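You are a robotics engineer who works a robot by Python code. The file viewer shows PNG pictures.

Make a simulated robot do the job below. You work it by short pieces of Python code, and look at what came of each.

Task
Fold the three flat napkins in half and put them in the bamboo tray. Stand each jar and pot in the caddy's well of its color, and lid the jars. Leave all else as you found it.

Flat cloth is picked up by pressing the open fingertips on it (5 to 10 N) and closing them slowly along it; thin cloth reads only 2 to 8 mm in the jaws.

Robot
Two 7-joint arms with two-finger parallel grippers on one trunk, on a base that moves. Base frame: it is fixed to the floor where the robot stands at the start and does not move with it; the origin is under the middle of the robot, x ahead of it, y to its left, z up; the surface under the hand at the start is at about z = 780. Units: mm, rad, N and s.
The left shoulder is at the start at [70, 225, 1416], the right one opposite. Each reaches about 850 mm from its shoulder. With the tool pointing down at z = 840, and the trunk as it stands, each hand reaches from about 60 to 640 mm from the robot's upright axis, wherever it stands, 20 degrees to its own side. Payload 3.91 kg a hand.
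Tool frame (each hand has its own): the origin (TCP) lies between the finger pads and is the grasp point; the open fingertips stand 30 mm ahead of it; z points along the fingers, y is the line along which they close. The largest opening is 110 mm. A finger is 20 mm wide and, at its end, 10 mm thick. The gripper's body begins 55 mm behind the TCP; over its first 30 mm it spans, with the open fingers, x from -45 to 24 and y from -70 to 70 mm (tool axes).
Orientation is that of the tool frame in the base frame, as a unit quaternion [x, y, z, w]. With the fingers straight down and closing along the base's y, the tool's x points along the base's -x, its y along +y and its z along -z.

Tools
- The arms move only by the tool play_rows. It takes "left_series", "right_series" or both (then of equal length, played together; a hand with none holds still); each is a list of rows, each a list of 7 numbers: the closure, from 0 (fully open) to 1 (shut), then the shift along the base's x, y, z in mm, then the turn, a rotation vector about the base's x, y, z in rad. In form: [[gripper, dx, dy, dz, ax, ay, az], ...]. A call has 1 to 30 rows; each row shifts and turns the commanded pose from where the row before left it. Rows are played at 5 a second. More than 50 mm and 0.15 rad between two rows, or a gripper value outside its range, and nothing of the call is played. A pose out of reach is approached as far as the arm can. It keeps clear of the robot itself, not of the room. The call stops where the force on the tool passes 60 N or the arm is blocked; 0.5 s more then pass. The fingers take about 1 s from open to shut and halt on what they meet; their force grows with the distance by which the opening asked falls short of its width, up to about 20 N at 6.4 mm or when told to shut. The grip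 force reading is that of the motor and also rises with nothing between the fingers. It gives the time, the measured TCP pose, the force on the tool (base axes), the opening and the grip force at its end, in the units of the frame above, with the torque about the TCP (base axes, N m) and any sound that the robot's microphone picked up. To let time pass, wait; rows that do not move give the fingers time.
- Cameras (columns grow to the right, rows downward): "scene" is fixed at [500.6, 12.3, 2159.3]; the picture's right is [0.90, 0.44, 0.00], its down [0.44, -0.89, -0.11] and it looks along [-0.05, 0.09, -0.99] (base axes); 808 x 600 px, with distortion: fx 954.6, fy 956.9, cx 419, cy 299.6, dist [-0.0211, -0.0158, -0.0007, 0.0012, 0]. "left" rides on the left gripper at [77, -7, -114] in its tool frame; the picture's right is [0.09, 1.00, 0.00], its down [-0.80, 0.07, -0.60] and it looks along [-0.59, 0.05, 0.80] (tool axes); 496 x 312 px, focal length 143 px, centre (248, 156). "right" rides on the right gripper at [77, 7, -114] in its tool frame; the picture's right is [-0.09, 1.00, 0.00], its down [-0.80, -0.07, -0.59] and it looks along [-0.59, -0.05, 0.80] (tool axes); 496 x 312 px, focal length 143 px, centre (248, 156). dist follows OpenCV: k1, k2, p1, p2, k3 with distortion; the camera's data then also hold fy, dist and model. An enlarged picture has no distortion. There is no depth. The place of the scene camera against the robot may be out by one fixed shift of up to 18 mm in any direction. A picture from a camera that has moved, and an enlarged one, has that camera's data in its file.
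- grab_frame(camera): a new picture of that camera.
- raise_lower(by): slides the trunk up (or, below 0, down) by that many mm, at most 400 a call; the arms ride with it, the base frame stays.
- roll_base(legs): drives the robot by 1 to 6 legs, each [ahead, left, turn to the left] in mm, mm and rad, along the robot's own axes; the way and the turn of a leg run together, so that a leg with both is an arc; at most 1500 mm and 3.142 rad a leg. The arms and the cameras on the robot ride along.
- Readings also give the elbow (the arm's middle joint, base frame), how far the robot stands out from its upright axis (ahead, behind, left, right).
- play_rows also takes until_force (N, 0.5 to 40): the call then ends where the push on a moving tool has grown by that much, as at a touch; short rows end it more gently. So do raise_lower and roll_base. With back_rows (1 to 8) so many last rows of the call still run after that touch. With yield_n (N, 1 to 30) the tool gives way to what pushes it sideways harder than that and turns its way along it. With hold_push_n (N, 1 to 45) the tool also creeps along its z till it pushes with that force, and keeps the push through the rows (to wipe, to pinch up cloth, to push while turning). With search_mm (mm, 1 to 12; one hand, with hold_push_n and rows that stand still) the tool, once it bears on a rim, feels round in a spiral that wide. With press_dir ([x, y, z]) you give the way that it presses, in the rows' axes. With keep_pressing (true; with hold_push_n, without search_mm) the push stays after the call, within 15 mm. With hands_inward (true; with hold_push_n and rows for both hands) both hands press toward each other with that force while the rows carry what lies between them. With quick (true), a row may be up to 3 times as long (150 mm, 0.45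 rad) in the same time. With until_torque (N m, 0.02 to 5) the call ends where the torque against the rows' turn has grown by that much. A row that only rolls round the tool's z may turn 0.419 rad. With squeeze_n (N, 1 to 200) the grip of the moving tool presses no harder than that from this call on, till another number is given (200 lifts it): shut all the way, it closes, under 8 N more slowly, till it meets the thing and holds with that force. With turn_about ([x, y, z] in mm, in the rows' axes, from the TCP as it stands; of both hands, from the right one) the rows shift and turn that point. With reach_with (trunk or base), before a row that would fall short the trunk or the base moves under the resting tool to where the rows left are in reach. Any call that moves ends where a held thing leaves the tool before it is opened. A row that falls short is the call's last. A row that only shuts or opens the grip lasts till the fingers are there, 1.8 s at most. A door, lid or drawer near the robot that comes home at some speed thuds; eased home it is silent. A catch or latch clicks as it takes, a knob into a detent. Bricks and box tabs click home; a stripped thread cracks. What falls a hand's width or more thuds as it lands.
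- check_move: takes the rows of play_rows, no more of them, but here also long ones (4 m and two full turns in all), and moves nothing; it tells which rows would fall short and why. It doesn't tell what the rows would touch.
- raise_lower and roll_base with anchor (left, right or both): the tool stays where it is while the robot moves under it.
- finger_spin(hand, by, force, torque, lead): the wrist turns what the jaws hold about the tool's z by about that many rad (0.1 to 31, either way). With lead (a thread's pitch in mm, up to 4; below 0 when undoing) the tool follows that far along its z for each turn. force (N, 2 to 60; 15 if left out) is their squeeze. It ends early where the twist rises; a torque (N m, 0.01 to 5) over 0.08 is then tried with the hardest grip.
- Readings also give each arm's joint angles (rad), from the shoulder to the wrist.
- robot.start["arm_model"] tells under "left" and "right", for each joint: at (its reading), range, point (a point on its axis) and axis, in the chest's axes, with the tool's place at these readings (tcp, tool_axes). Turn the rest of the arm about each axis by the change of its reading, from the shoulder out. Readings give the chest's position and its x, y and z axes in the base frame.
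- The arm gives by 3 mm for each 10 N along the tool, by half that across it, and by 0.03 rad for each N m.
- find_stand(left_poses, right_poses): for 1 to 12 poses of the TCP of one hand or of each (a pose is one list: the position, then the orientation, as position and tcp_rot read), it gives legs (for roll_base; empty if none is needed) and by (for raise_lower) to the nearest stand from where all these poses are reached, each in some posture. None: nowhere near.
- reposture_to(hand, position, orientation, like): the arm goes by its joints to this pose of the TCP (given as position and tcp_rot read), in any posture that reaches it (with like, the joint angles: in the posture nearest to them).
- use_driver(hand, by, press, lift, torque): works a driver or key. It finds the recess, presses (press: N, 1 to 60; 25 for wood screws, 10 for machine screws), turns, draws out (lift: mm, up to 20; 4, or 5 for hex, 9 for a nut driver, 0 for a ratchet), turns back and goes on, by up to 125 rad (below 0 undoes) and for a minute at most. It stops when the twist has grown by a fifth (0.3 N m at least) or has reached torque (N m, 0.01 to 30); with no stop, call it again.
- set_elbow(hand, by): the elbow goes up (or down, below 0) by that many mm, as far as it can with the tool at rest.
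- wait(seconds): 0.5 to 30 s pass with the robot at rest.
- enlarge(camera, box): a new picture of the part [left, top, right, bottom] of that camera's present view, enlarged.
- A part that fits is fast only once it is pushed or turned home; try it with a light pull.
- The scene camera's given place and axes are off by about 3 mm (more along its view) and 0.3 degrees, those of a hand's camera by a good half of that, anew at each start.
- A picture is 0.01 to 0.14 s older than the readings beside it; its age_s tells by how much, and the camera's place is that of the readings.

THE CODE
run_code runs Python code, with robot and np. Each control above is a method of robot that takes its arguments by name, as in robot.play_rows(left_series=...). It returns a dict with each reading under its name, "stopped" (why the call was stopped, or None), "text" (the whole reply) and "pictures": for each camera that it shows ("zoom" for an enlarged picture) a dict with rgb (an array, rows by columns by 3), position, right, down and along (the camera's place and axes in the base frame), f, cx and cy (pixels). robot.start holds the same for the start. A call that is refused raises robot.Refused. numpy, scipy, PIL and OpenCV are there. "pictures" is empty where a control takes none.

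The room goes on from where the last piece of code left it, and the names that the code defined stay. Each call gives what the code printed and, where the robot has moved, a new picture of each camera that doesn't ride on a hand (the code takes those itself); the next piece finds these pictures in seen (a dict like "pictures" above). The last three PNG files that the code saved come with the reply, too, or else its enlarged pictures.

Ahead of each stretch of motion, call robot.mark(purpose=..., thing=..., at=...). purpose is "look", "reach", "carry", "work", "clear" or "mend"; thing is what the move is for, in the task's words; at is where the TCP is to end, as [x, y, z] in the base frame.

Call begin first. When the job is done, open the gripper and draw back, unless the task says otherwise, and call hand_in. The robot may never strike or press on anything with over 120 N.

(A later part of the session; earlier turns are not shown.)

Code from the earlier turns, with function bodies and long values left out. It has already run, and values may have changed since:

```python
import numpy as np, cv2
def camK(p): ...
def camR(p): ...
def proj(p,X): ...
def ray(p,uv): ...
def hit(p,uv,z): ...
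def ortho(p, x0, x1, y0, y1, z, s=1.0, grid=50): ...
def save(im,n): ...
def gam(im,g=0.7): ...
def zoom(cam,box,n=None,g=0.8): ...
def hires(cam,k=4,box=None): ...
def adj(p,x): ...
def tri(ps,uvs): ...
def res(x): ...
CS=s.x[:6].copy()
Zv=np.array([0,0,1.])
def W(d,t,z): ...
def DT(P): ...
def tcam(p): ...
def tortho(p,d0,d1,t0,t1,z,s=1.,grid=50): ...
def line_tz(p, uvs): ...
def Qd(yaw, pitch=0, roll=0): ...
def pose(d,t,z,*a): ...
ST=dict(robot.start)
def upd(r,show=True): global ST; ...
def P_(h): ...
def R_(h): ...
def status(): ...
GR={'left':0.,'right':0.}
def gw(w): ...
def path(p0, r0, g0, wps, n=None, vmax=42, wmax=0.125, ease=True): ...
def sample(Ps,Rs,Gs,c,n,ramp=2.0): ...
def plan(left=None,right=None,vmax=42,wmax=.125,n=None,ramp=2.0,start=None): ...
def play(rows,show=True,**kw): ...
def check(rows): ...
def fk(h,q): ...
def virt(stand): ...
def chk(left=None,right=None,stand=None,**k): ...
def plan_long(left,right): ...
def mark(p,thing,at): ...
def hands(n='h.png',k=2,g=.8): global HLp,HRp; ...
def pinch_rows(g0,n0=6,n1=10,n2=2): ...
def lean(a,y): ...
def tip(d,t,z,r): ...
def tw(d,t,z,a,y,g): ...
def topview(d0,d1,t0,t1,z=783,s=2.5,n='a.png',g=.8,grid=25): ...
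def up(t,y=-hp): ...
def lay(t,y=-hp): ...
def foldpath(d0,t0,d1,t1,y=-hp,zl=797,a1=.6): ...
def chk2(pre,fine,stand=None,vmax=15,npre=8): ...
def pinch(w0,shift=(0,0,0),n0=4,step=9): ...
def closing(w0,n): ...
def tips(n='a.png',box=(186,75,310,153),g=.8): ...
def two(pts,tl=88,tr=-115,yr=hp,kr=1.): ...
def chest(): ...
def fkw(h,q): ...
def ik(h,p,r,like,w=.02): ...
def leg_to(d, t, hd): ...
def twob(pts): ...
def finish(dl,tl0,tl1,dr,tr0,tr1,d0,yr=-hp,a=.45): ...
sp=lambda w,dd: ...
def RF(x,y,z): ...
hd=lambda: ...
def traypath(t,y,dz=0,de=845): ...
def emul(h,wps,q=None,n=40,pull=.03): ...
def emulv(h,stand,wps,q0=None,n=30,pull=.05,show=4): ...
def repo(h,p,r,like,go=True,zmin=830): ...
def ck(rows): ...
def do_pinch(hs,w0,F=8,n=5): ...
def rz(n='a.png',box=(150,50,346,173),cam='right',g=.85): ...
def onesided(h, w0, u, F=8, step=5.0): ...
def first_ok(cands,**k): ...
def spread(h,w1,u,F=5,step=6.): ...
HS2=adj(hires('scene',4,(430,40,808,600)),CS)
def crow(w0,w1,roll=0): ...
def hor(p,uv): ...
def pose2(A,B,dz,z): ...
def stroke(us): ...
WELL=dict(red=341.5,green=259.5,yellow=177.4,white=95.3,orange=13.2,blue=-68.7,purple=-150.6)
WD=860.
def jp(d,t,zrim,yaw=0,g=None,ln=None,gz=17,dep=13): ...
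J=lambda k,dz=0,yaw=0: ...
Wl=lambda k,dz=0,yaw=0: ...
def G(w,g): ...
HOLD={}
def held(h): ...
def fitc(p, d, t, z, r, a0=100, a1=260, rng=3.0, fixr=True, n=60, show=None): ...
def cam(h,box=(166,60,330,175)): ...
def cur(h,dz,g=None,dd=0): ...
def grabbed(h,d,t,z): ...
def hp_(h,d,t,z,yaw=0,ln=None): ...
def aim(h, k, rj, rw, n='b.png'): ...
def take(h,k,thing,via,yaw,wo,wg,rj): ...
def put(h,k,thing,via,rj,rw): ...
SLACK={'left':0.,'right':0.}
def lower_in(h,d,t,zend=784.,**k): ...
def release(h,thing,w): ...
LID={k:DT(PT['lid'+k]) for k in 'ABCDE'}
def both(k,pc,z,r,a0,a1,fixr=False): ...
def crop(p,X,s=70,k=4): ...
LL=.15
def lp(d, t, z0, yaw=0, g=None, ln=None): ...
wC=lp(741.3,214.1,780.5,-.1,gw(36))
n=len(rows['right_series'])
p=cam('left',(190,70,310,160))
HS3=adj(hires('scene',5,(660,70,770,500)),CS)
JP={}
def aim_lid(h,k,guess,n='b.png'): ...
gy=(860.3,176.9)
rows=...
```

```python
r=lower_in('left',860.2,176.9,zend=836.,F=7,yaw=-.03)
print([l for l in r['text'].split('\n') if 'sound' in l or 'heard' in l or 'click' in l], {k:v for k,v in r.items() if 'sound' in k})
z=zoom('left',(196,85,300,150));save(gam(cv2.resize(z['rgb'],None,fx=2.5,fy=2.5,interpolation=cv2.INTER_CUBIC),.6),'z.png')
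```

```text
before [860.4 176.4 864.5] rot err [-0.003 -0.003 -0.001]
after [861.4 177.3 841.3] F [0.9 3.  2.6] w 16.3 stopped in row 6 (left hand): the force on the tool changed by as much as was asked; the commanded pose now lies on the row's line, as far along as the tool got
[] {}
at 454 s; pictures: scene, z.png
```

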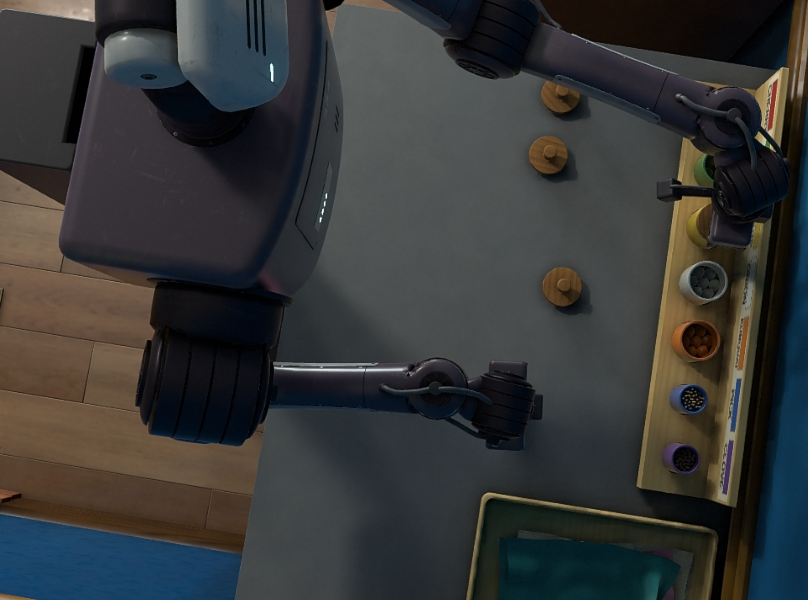

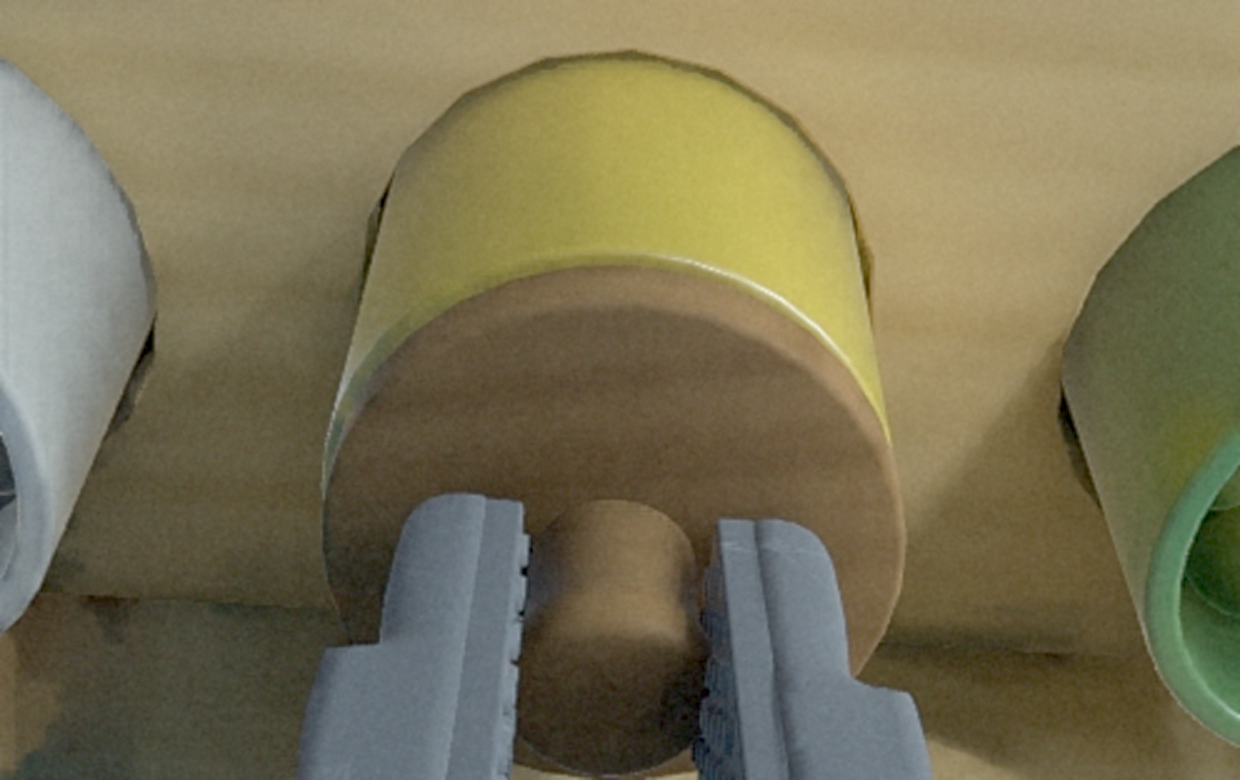

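```python
mark('work','lid',P_('left'))
b0=DT(held('left'))
r=play({'left_series':[[1]+list(map(float,W(-.9,-.4,0)))+[0,0,0]]+[[1,0,0,0,0,0,0]]*5},hold_push_n=15,press_dir=[0,0,-1])
print(b0.round(2),DT(held('left')).round(2));print(r['text'][:1500])
z=zoom('left',(196,85,300,150));save(gam(cv2.resize(z['rgb'],None,fx=2.5,fy=2.5,interpolation=cv2.INTER_CUBIC),.6),'z.png')
p=cam('left',(180,60,320,170));b=DT(held('left'));print(fitc(p,b[0],b[1],b[2]+6.5,27.9,130,230,rng=1.5))
```

```text
t 455.3 stopped None base dt [228.  83.] head -0.0 chest z 1318.1
  left [857.4 177.8 885.2] yaw -1.6 z [ 0.161 -0.006 -0.987] w 16.3 g 14.3 F [ 0.6  4.7 13.4] elb [ 504.  301. 1098.] q [ 0.69 -0.01 -0.28  0.91 -0.74 -1.37  0.96]
  right [ 612.3 -114.4  854.9] yaw 5.8 z [ 0.146  0.016 -0.989] w 37.5 g 0.0 F [ 2.5 -0.4  1.4] elb [ 225. -148. 1027.] q [-0.31  0.04 -0.13  1.99  0.24 -1.52 -0.2 ]
[861.35 177.32 841.33] [861.45 177.12 839.56]
time: 455.3
left_position: [767.2, 422.0, 885.2]
left_tcp_rot: [-0.134, 0.988, 0.01, 0.08]
left_force: [-0.8, 4.7, 13.4]
left_mean force: [0.21, 4.68, 12.57]
left_wrist_torque: [-0.17, -0.13, -0.04]
left_gripper_width: 16.3
left_grasp_force: 14.3
left_joint angles: [0.686, -0.01, -0.279, 0.913, -0.742, -1.368, 0.955]
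left_elbow: [393.0, 435.9, 1098.0]
right_position: [618.9, 70.7, 854.9]
right_tcp_rot: [-0.198, 0.977, 0.015, 0.072]
right_force: [2.5, 0.3, 1.4]
right_mean force: [2.44, 0.34, 1.2]
right_wrist_torque: [0.01, 0.24, -0.02]
right_gripper_width: 37.5
right_grasp_force: 0.0
right_joint angles: [-0.312, 0.035, -0.131, 1.988, 0.236, -1.524, -0.202]
right_elbow: [259.0, -75.0, 1027.0]
left joints allow a turn about the tool's z of: [5.76, -2.793]
trunk travel left (down, up): [-813.0, 127.0]
robot x, y, heading: [193.7, 146.3, 0.298]
stands out: [660.0, 260.0, 280.0, 280.0]
chest position: [196.2, 149.1, 1318.1]
chest axes: [[0.9557, 0.2943, -0.0017], [-0.2943, 0.9557, 0.0001], [0.0016, 0.0004, 1.0]]
(array([861.2469203 , 176.77617778]), 27.9, 0.6833333333333333)
at 455 s; pictures: scene, z.png
```

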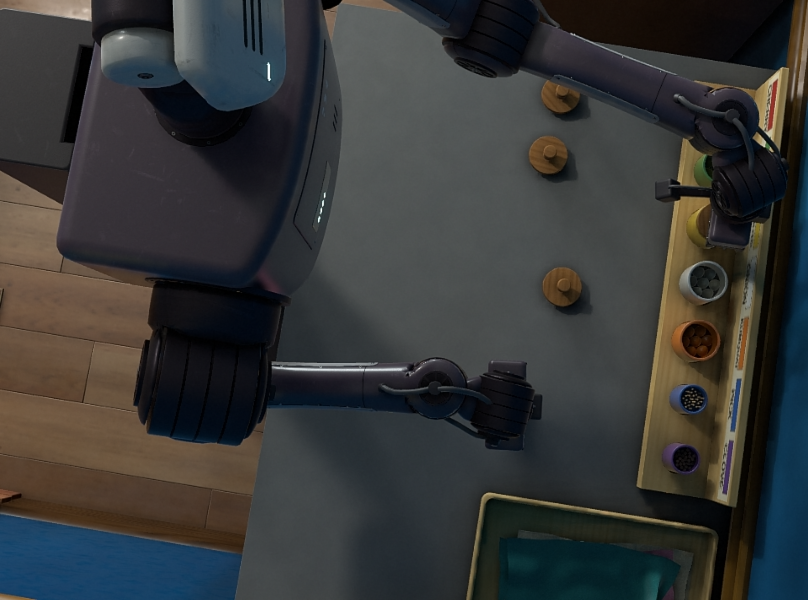

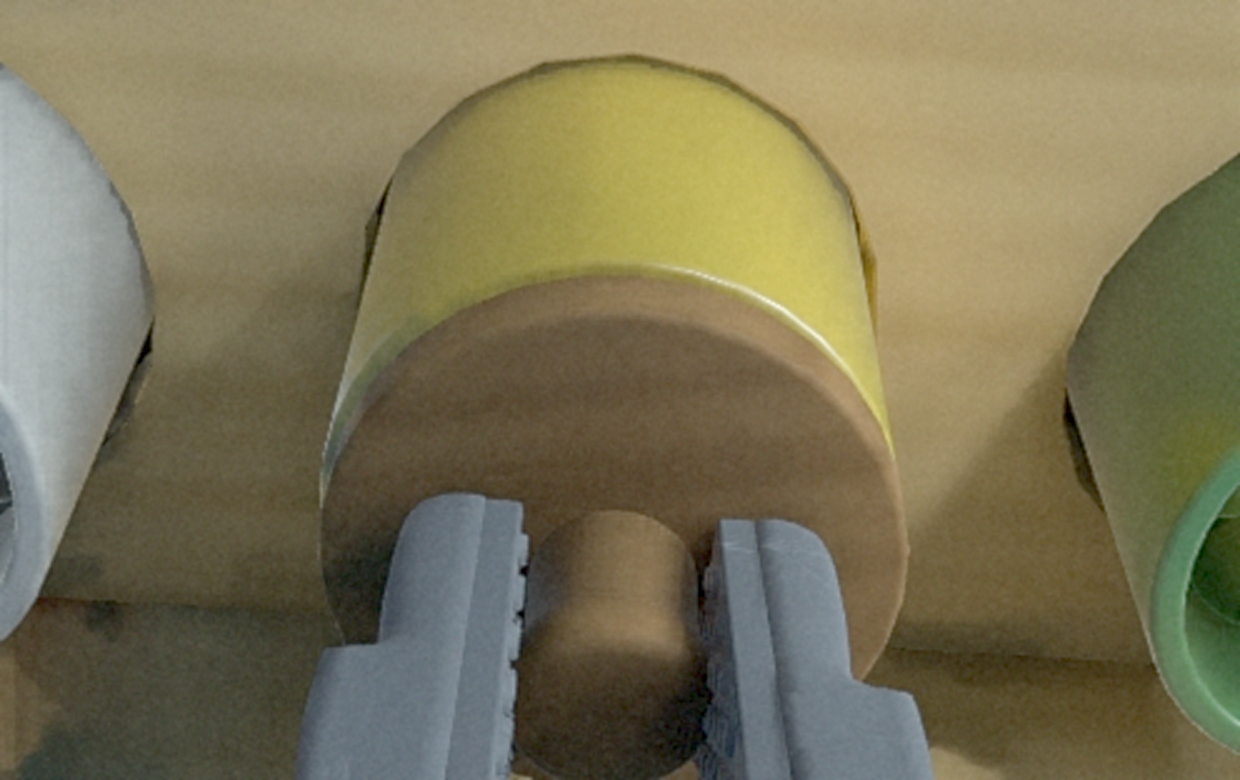

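```python
zb0=DT(held('left'))[2]
r=play({'left_series':[[1,0,0,3,0,0,0],[1,0,0,3,0,0,0],[1,0,0,2,0,0,0],[1,0,0,0,0,0,0],[1,0,0,0,0,0,0]]})
print('rose',DT(held('left'))[2]-zb0,ST['left_mean force'])
z=zoom('left',(196,85,300,150));save(gam(cv2.resize(z['rgb'],None,fx=2.5,fy=2.5,interpolation=cv2.INTER_CUBIC),.6),'z.png')
zoom('scene',(675,190,745,260),'a.png',.6)
```

```text
t 456.4 stopped None base dt [228.  83.] head -0.0 chest z 1318.0
  left [856.3 177.1 885.3] yaw -1.6 z [ 0.15  -0.009 -0.989] w 16.3 g 13.8 F [0.5 2.4 1. ] elb [ 502.  300. 1097.] q [ 0.68 -0.02 -0.27  0.92 -0.75 -1.38  0.96]
  right [ 613.  -114.7  854.9] yaw 5.8 z [ 0.146  0.016 -0.989] w 37.5 g 0.1 F [ 1.1 -0.1  0.4] elb [ 225. -149. 1027.] q [-0.32  0.04 -0.13  1.99  0.24 -1.52 -0.2 ]
rose 0.06133119780110974 [-0.11, 2.52, 1.39]
at 456 s; pictures: scene, z.png, a.png
```

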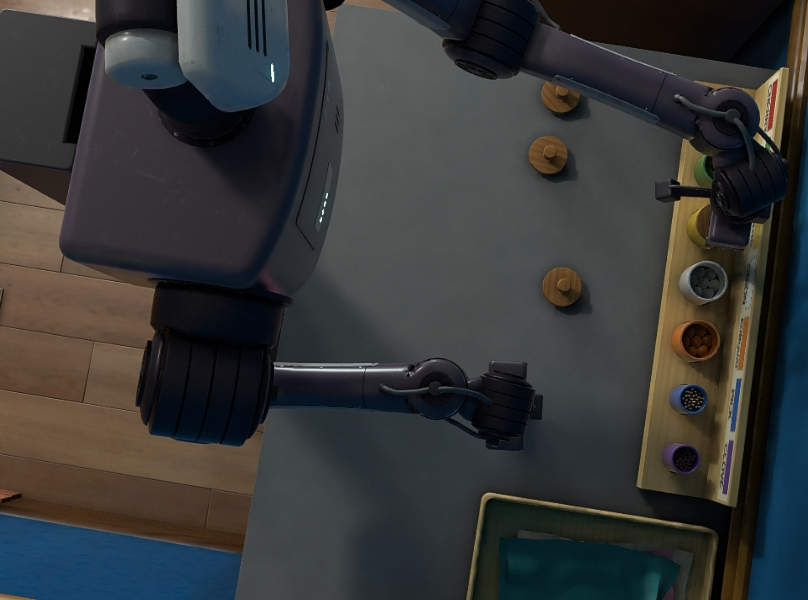

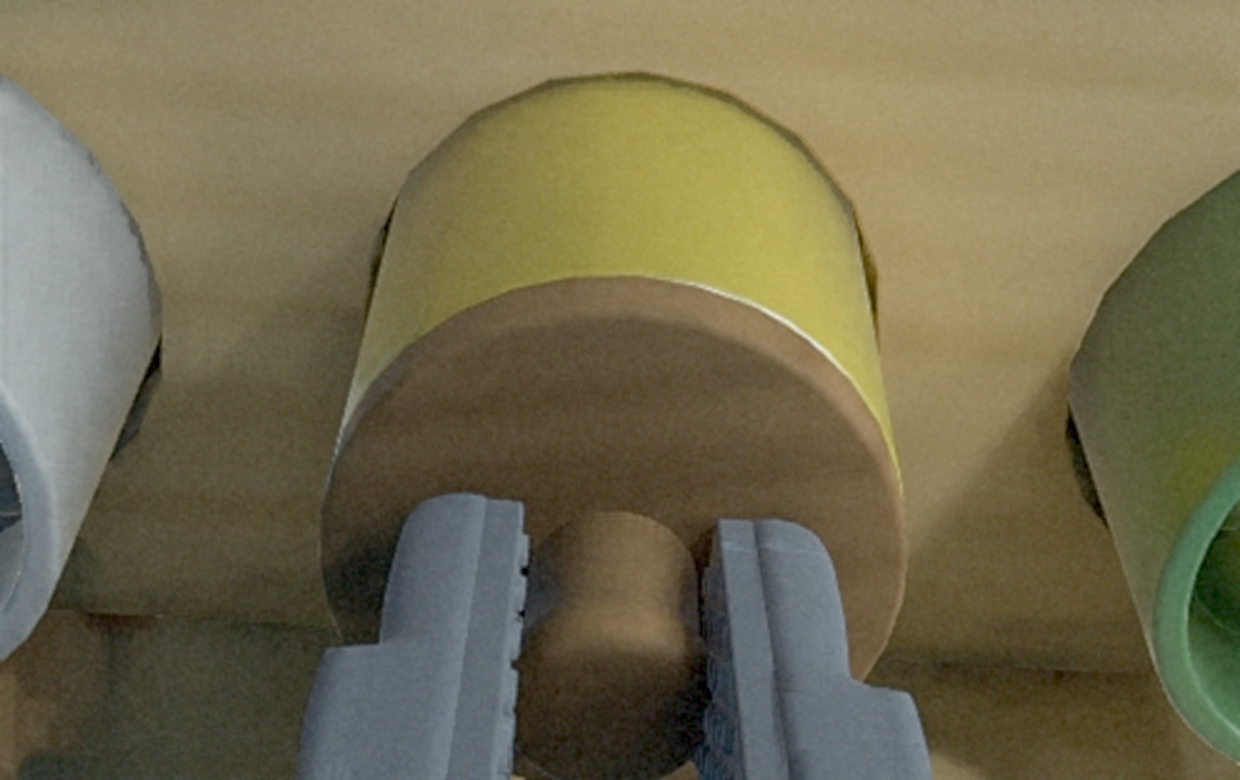

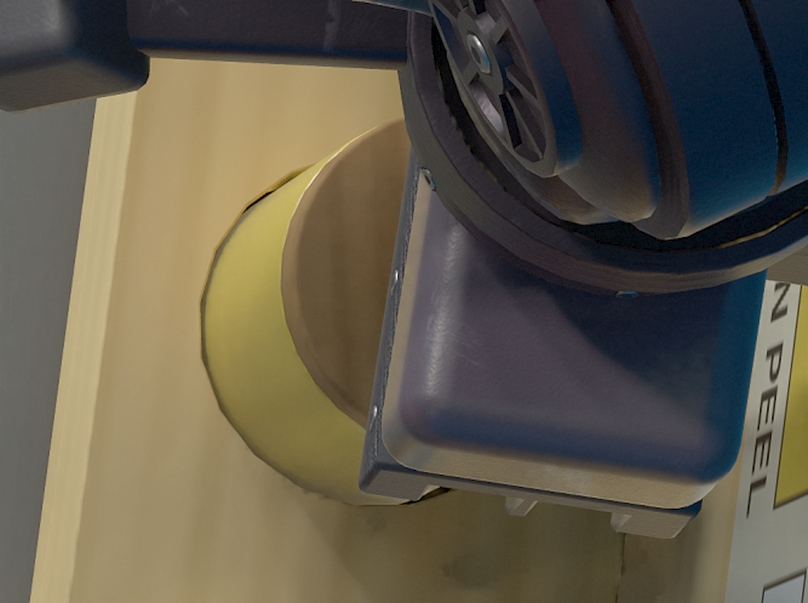

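```python
pr=robot.grab_frame(camera='right')['pictures']['right']
uv=proj(pr,W(860,177,848))[0];print(uv)
save(gam(cv2.resize(pr['rgb'],None,fx=2.5,fy=2.5,interpolation=cv2.INTER_CUBIC),.7),'h.png')
p=cam('left',(180,60,320,170));b=DT(held('left'))
save(gam(np.hstack([tortho(p,815,875,140,215,846.5,11,5),tortho(p,815,875,140,215,854,11,5)]),.6),'a.png')
```

```text
[375.31950202 228.77185998]
at 456 s; pictures: h.png, a.png
```

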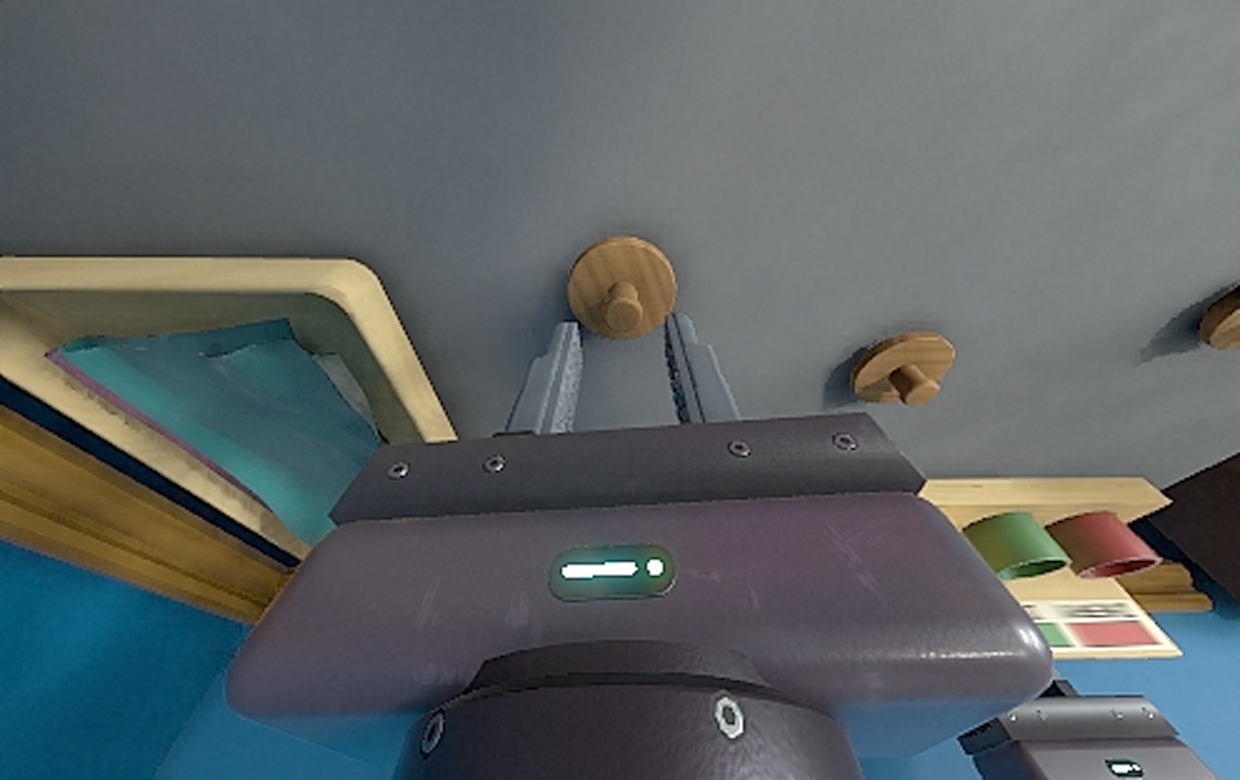

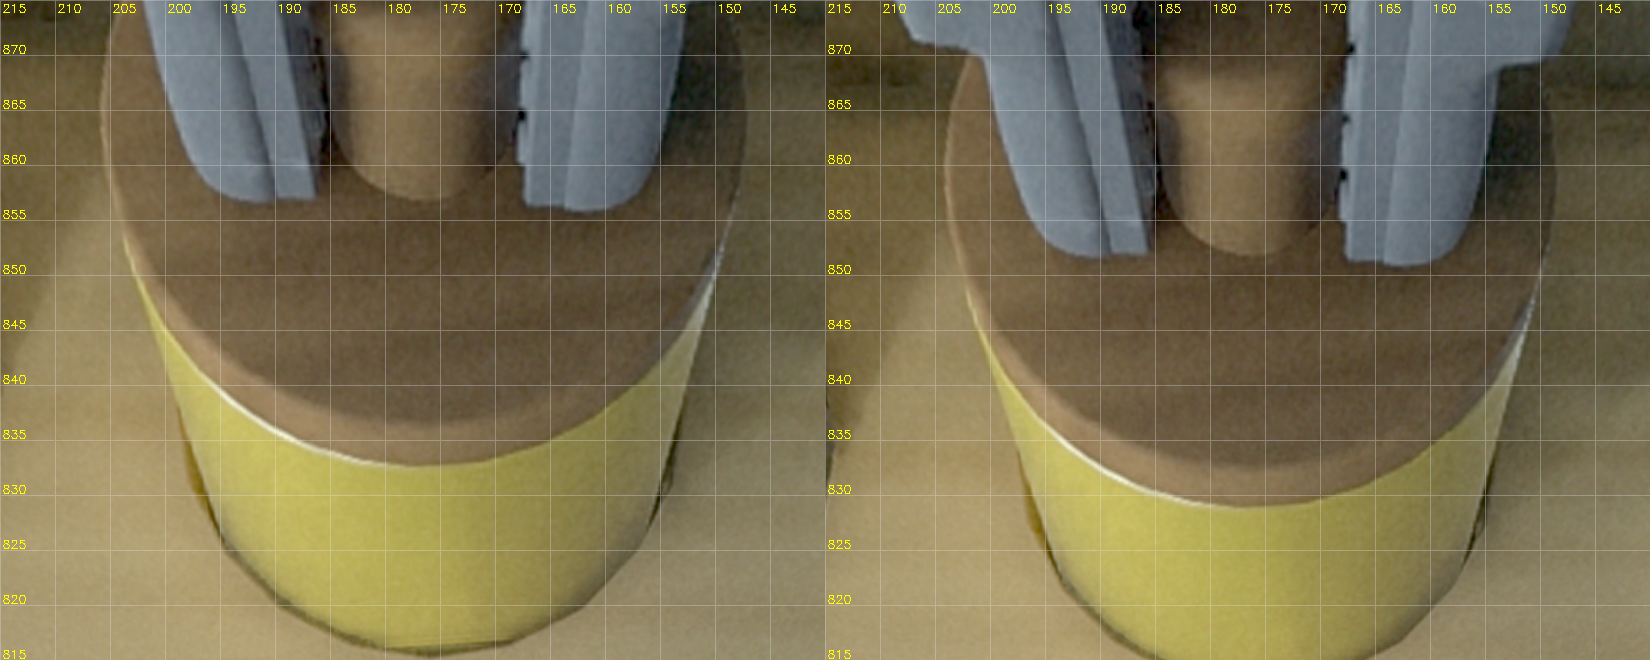

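```python
b0=DT(held('left'))
r=play({'left_series':[[1,0,0,-4,0,0,0]]+[[1,0,0,0,0,0,0]]*7},hold_push_n=28,press_dir=[0,0,-1])
print(b0.round(2),DT(held('left')).round(2),ST['left_mean force']);print(r['text'].split('chest axes')[1][-300:], [k for k in r if k not in ST])
p=cam('left',(180,60,320,170));a_=tortho(p,815,875,140,215,846.5,11,5)
b1=DT(held('left'));up=ST['left_mean force'][2]*.62+4.5
r=play({'left_series':[[1,0,0,float(up/4),0,0,0]]*4+[[1,0,0,0,0,0,0]]*2})
print('rose',(DT(held('left'))-b1).round(2),ST['left_mean force'])
p=cam('left',(180,60,320,170))
save(gam(np.hstack([a_,tortho(p,815,875,140,215,846.5,11,5)]),.6),'a.png')
```

```text
t 458.2 stopped None base dt [228.  83.] head -0.0 chest z 1318.1
  left [856.9 176.8 884.8] yaw -1.7 z [ 0.157 -0.004 -0.988] w 16.3 g 14.3 F [-6.4  5.  26.3] elb [ 507.  300. 1101.] q [ 0.7  -0.01 -0.29  0.89 -0.73 -1.36  0.94]
  right [ 611.2 -114.7  855.3] yaw 5.8 z [ 0.146  0.018 -0.989] w 37.5 g 0.1 F [0.4 1.6 1.7] elb [ 227. -148. 1026.] q [-0.31  0.04 -0.13  1.98  0.24 -1.52 -0.2 ]
[859.94 176.39 839.62] [860.77 176.25 839.15] [-6.69, 2.95, 26.15]
: [[0.9557, 0.2943, 0.0012], [-0.2943, 0.9557, 0.0004], [-0.001, -0.0008, 1.0]] []
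t 459.5 stopped None base dt [228.  83.] head -0.0 chest z 1318.0
  left [856.2 177.6 890.2] yaw -1.6 z [ 0.15  -0.009 -0.989] w 16.3 g 14.1 F [0.9 1.6 0.1] elb [ 502.  299. 1097.] q [ 0.68 -0.02 -0.25  0.94 -0.76 -1.4   0.95]
  right [ 612.8 -114.6  855. ] yaw 5.8 z [ 0.146  0.016 -0.989] w 37.5 g 0.0 F [ 3.1 -1.4 -0.4] elb [ 224. -149. 1027.] q [-0.32  0.04 -0.13  1.99  0.24 -1.52 -0.2 ]
rose [-1.    0.61  5.38] [0.29, 1.95, 0.36]
at 460 s; pictures: scene, a.png
```

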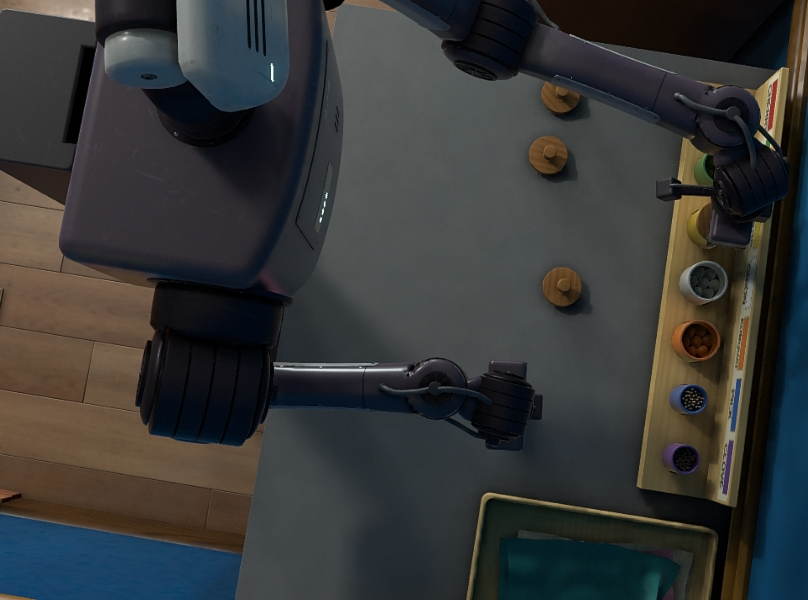

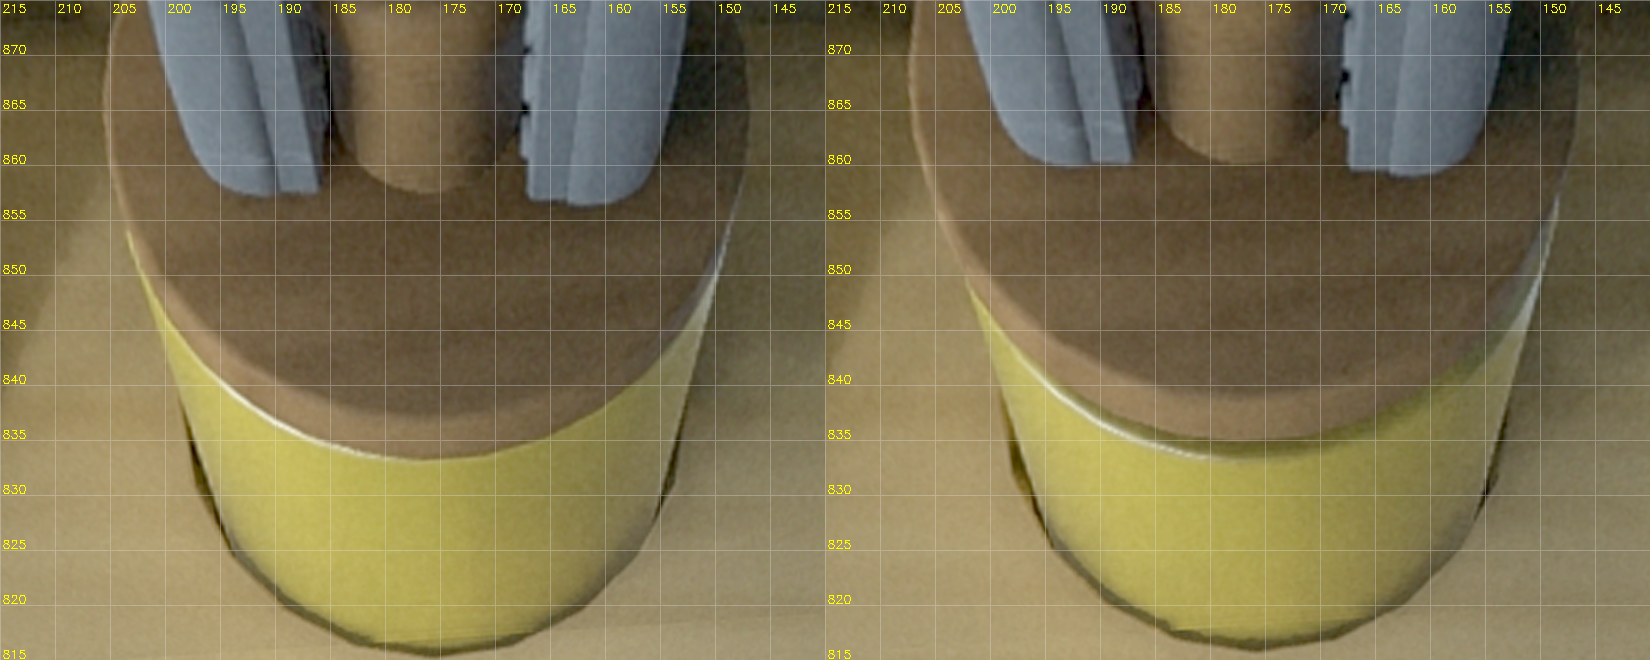

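```python
r=play({'left_series':[[1]+list(map(float,W(.5,-.2,-4)))+[0,0,0],[1,0,0,-4,0,0,0],[1,0,0,-5,0,0,0],[1,0,0,-5,0,0,0]]+[[1,0,0,0,0,0,0]]*7},hold_push_n=42,press_dir=[0,0,-1])
print(DT(held('left')).round(2),ST['left_mean force']);print(r['text'].split('chest axes')[1][-200:])
p=cam('left',(180,60,320,170));a_=tortho(p,815,875,140,215,846.5,11,5)
b1=DT(held('left'));up=ST['left_mean force'][2]*.62+3
r=play({'left_series':[[1,0,0,float(up/4),0,0,0]]*4+[[1,0,0,0,0,0,0]]*2})
print('rose',(DT(held('left'))-b1).round(2),ST['left_mean force'])
p=cam('left',(180,60,320,170))
save(gam(np.hstack([a_,tortho(p,815,875,140,215,846.5,11,5)]),.6),'a.png')
```

```text
t 461.9 stopped None base dt [228.  83.] head -0.0 chest z 1318.2
  left [857.  177.3 884.7] yaw -1.7 z [ 0.159 -0.004 -0.987] w 16.3 g 13.2 F [-8.   5.5 41.2] elb [ 508.  300. 1102.] q [ 0.7  -0.01 -0.29  0.88 -0.71 -1.35  0.93]
  right [ 609.7 -114.8  856.2] yaw 5.8 z [ 0.148  0.017 -0.989] w 37.5 g 0.0 F [ 1.6 -1.4 -0.8] elb [ 227. -148. 1026.] q [-0.31  0.04 -0.13  1.98  0.24 -1.52 -0.2 ]
[861.04 176.81 839.05] [-10.32, 3.2, 43.29]
: [[0.9557, 0.2943, 0.0032], [-0.2943, 0.9557, 0.0005], [-0.0029, -0.0014, 1.0]]
t 463.4 stopped None base dt [228.  83.] head -0.0 chest z 1318.0
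  left [856.7 177.6 891.2] yaw -1.7 z [ 0.15  -0.009 -0.989] w 16.3 g 13.6 F [-0.4  1.6  0.8] elb [ 502.  298. 1096.] q [ 0.68 -0.02 -0.25  0.94 -0.75 -1.41  0.94]
  right [ 613.2 -114.8  855.1] yaw 5.8 z [ 0.146  0.016 -0.989] w 37.5 g 0.0 F [2.4 0.1 0. ] elb [ 225. -149. 1027.] q [-0.32  0.04 -0.13  1.99  0.24 -1.52 -0.2 ]
rose [-0.76  0.    6.47] [-0.86, 1.3, 0.89]
at 463 s; pictures: scene, a.png
```

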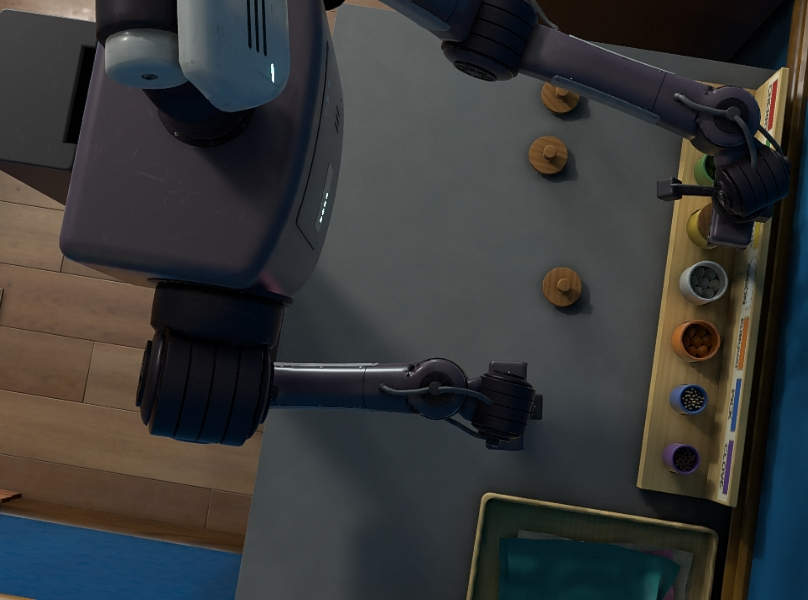

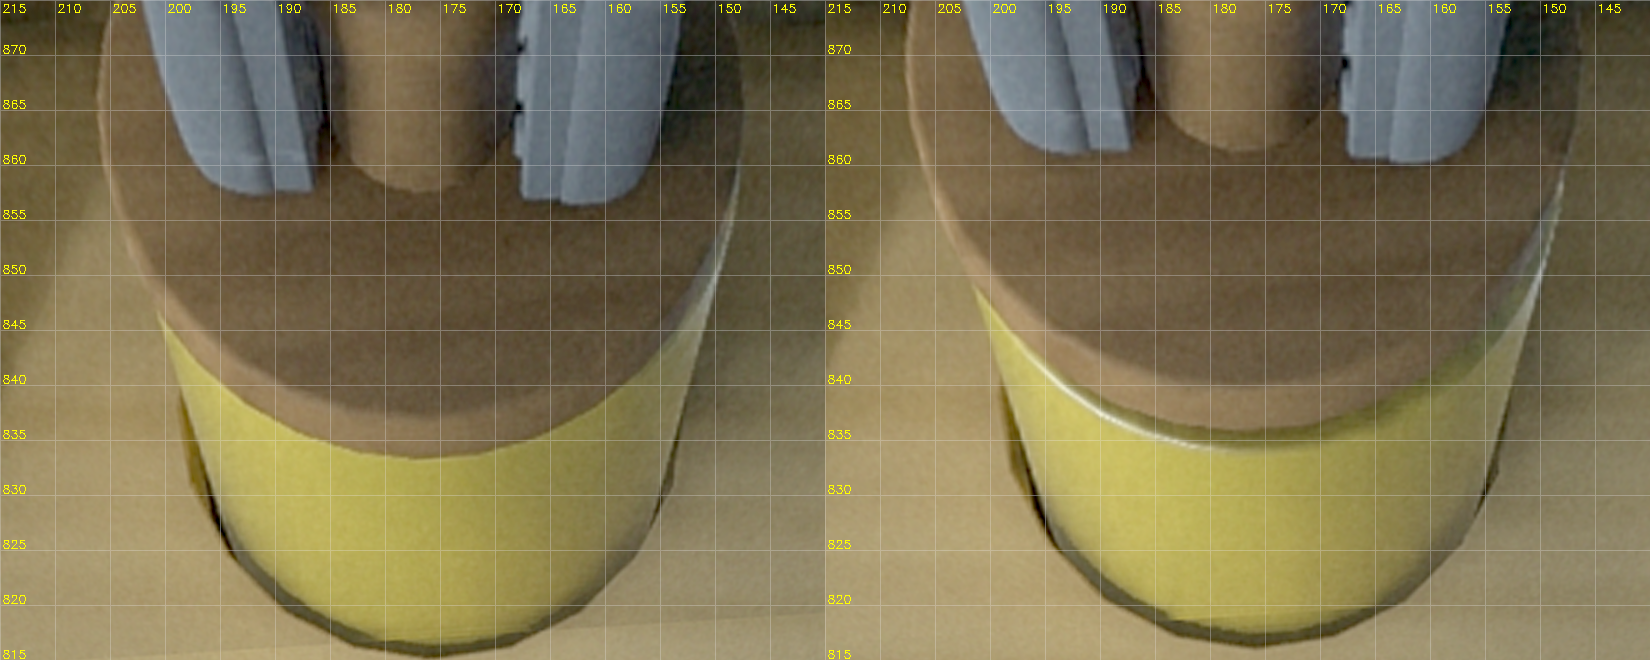

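```python
mark('carry','lid',P_('left')-Zv*6)
r=play({'left_series':[[1]+list(map(float,W(.3,-.2,-3)))+[0,0,0],[1,0,0,-3,0,0,0],[1,0,0,-1.5,0,0,0],[1,0,0,0,0,0,0]]},False)
print(DT(held('left')).round(1),DT(ST['left_force']).round(1))
SLACK['left']=1.2
def take_lid(h,l,via,yaw,off):
    d,t=LID[l][:2]+off;w=lp(d,t,780.5,yaw,gw(36));mark('reach','lid',w[0])
    rows=first_ok([{h:via+[lp(d,t,806,yaw,gw(36)),w]}],vmax=28)
    play(rows,False);print('off',DT(P_(h)-w[0]).round(1),'F',DT(ST[h+'_force']).round(1))
    play({h+'_series':[[gw(6),0,0,0,0,0,0]]*2},False)
    p=cam(h,(190,70,310,160));a=np.degrees(yaw)
    c,_,q=fitc(p,d,t,787,27.9,125+a,235+a);print('w',ST[h+'_gripper_width'],'g',ST[h+'_grasp_force'],'seen',c.round(1),round(q,2),'expected',np.round([d,t],1))
    grabbed(h,c[0],c[1],780.5)
    return q>.6 and abs(ST[h+'_gripper_width']-16.3)<2 and np.linalg.norm(c-[d,t])<3.5
def put_lid(h,k,via,g,yaw):
    mark('carry','lid',hp_(h,*g,841)[0])
    rows=first_ok([{h:[hp_(h,*a) for a in via]+[hp_(h,*g,864,yaw)]}],vmax=30)
    play(rows,False)
    cl,ql,cj,qj=aim_lid(h,k,g);b=DT(held(h))
    ok=ql>.6 and qj>.6 and np.linalg.norm(cl-b[:2])<1.5 and np.linalg.norm(cj-g)<2.5
    if ok:
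        HOLD[h]=R_(h).inv().apply(W(cl[0],cl[1],b[2])-P_(h))
        lower_in(h,cj[0]-.6,cj[1],zend=838.,F=7,yaw=yaw)
        p=cam(h,(180,60,320,170));t_=int(round(WELL[k],-1));save(gam(tortho(p,810,880,t_-45,t_+45,846.5,9,5),.6),'a.png')
    return ok and abs(DT(held(h))[2]-841.2)<1.3
release('left','lid',34)
ok=take_lid('left','B',[cur('left',22,gw(35),-3),lp(800,196,866,-.05,gw(36)),lp(690,232,838,-.09,gw(36))],-.1,np.array([.7,-.8]))
if ok: print(put_lid('left','green',[(632,252,805,-.1),(715,255,840,-.06),(790,257,863,-.03),(838,258,869,0)],(860.2,258.8),0))
```

```text
[860.6 176.9 839.3] [0.1 1.3 1.4]
13 every row is in reach
off [-0.   0.8 -0.4] F [0.1 2.4 0.4]
w 16.3 g 19.8 seen [622.5 250.4] 0.95 expected [622.6 250.5]
11 every row is in reach
held [860.2 259.  863.9] seen [860.  258.9] 1.0 | jar [859.9 258.4] 1.0 guess [860.2 258.8]
before [860.  258.9 863.9] rot err [0.004 0.004 0.005]
after [860.3 257.9 841.5] F [0.  1.8 1. ] w 16.3 stopped in row 6 (left hand): the force on the tool changed by as much as was asked; the commanded pose now lies on the row's line, as far along as the tool got
True
at 474 s; pictures: scene, b.png, a.png
```

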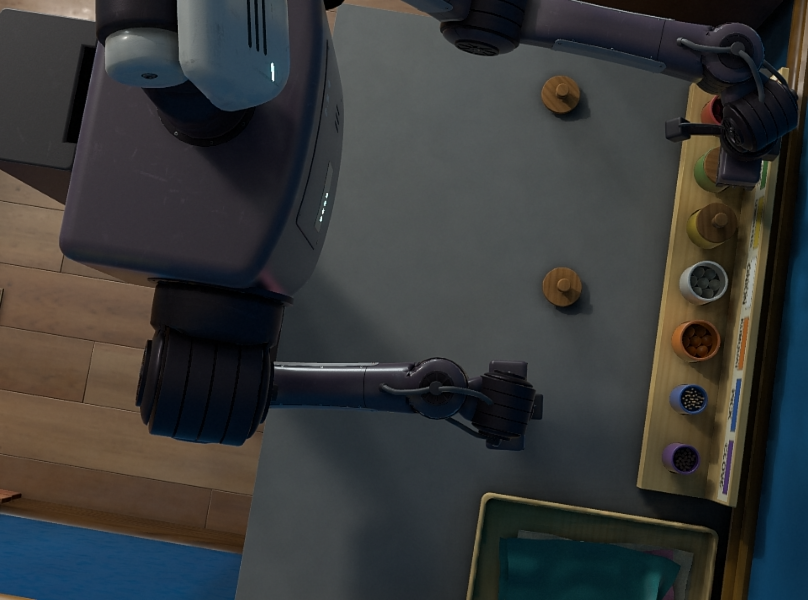

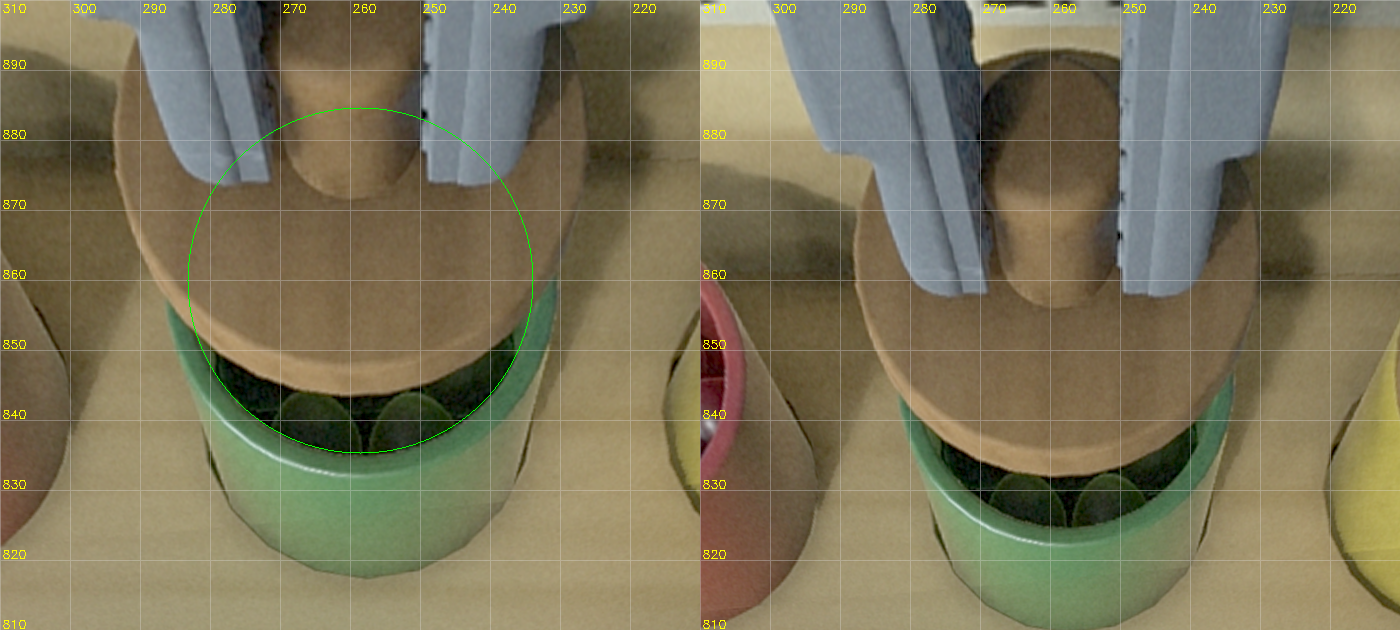

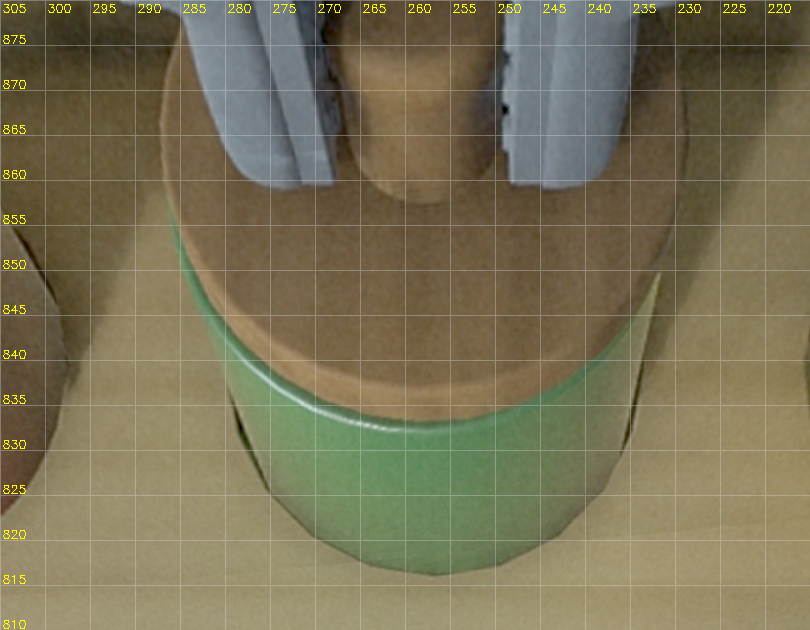

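```python
def press_lid(h):
    mark('work','lid',P_(h));z0=DT(held(h))[2]
    r=play({h+'_series':[[GR[h],0,0,-3,0,0,0]]+[[GR[h],0,0,0,0,0,0]]*3},False,hold_push_n=14,press_dir=[0,0,-1])
    F=ST[h+'_force'][2];print('pressed',round(F,1),'N, hand sank',round(z0-DT(held(h))[2],1),r['stopped'],r['text'].split('chest axes')[1].split('\n')[1:])
    SLACK[h]=max(0,(F-1)*.58)
press_lid('left')
release('left','lid',34)
ok=take_lid('left','A',[cur('left',22,gw(35),-3),lp(800,280,866,0,gw(36)),lp(690,325,838,0,gw(36))],0,np.array([.7,-.9]))
if ok: ok=put_lid('left','red',[(637,343,805,0),(715,342,840,0),(790,341,863,0),(838,340,869,0)],(860.6,339.6),0)
print(ok)
if ok: press_lid('left')
```

```text
pressed 14.0 N, hand sank 0.3 None []
13 every row is in reach
off [-0.2 -0.2  0.6] F [-1.1  1.5  0.5]
w 16.1 g 19.2 seen [628.1 342.6] 0.97 expected [627.7 343.2]
10 every row is in reach
held [861.5 340.1 862.9] seen [861.4 340.2] 0.97 | jar [860.4 339.2] 1.0 guess [860.6 339.6]
before [861.4 340.2 862.9] rot err [0.002 0.004 0.003]
after [860.  339.  841.4] F [0.7 2.  4.8] w 16.1 None
True
pressed 14.1 N, hand sank 0.1 None []
at 486 s; pictures: scene, b.png, a.png
```

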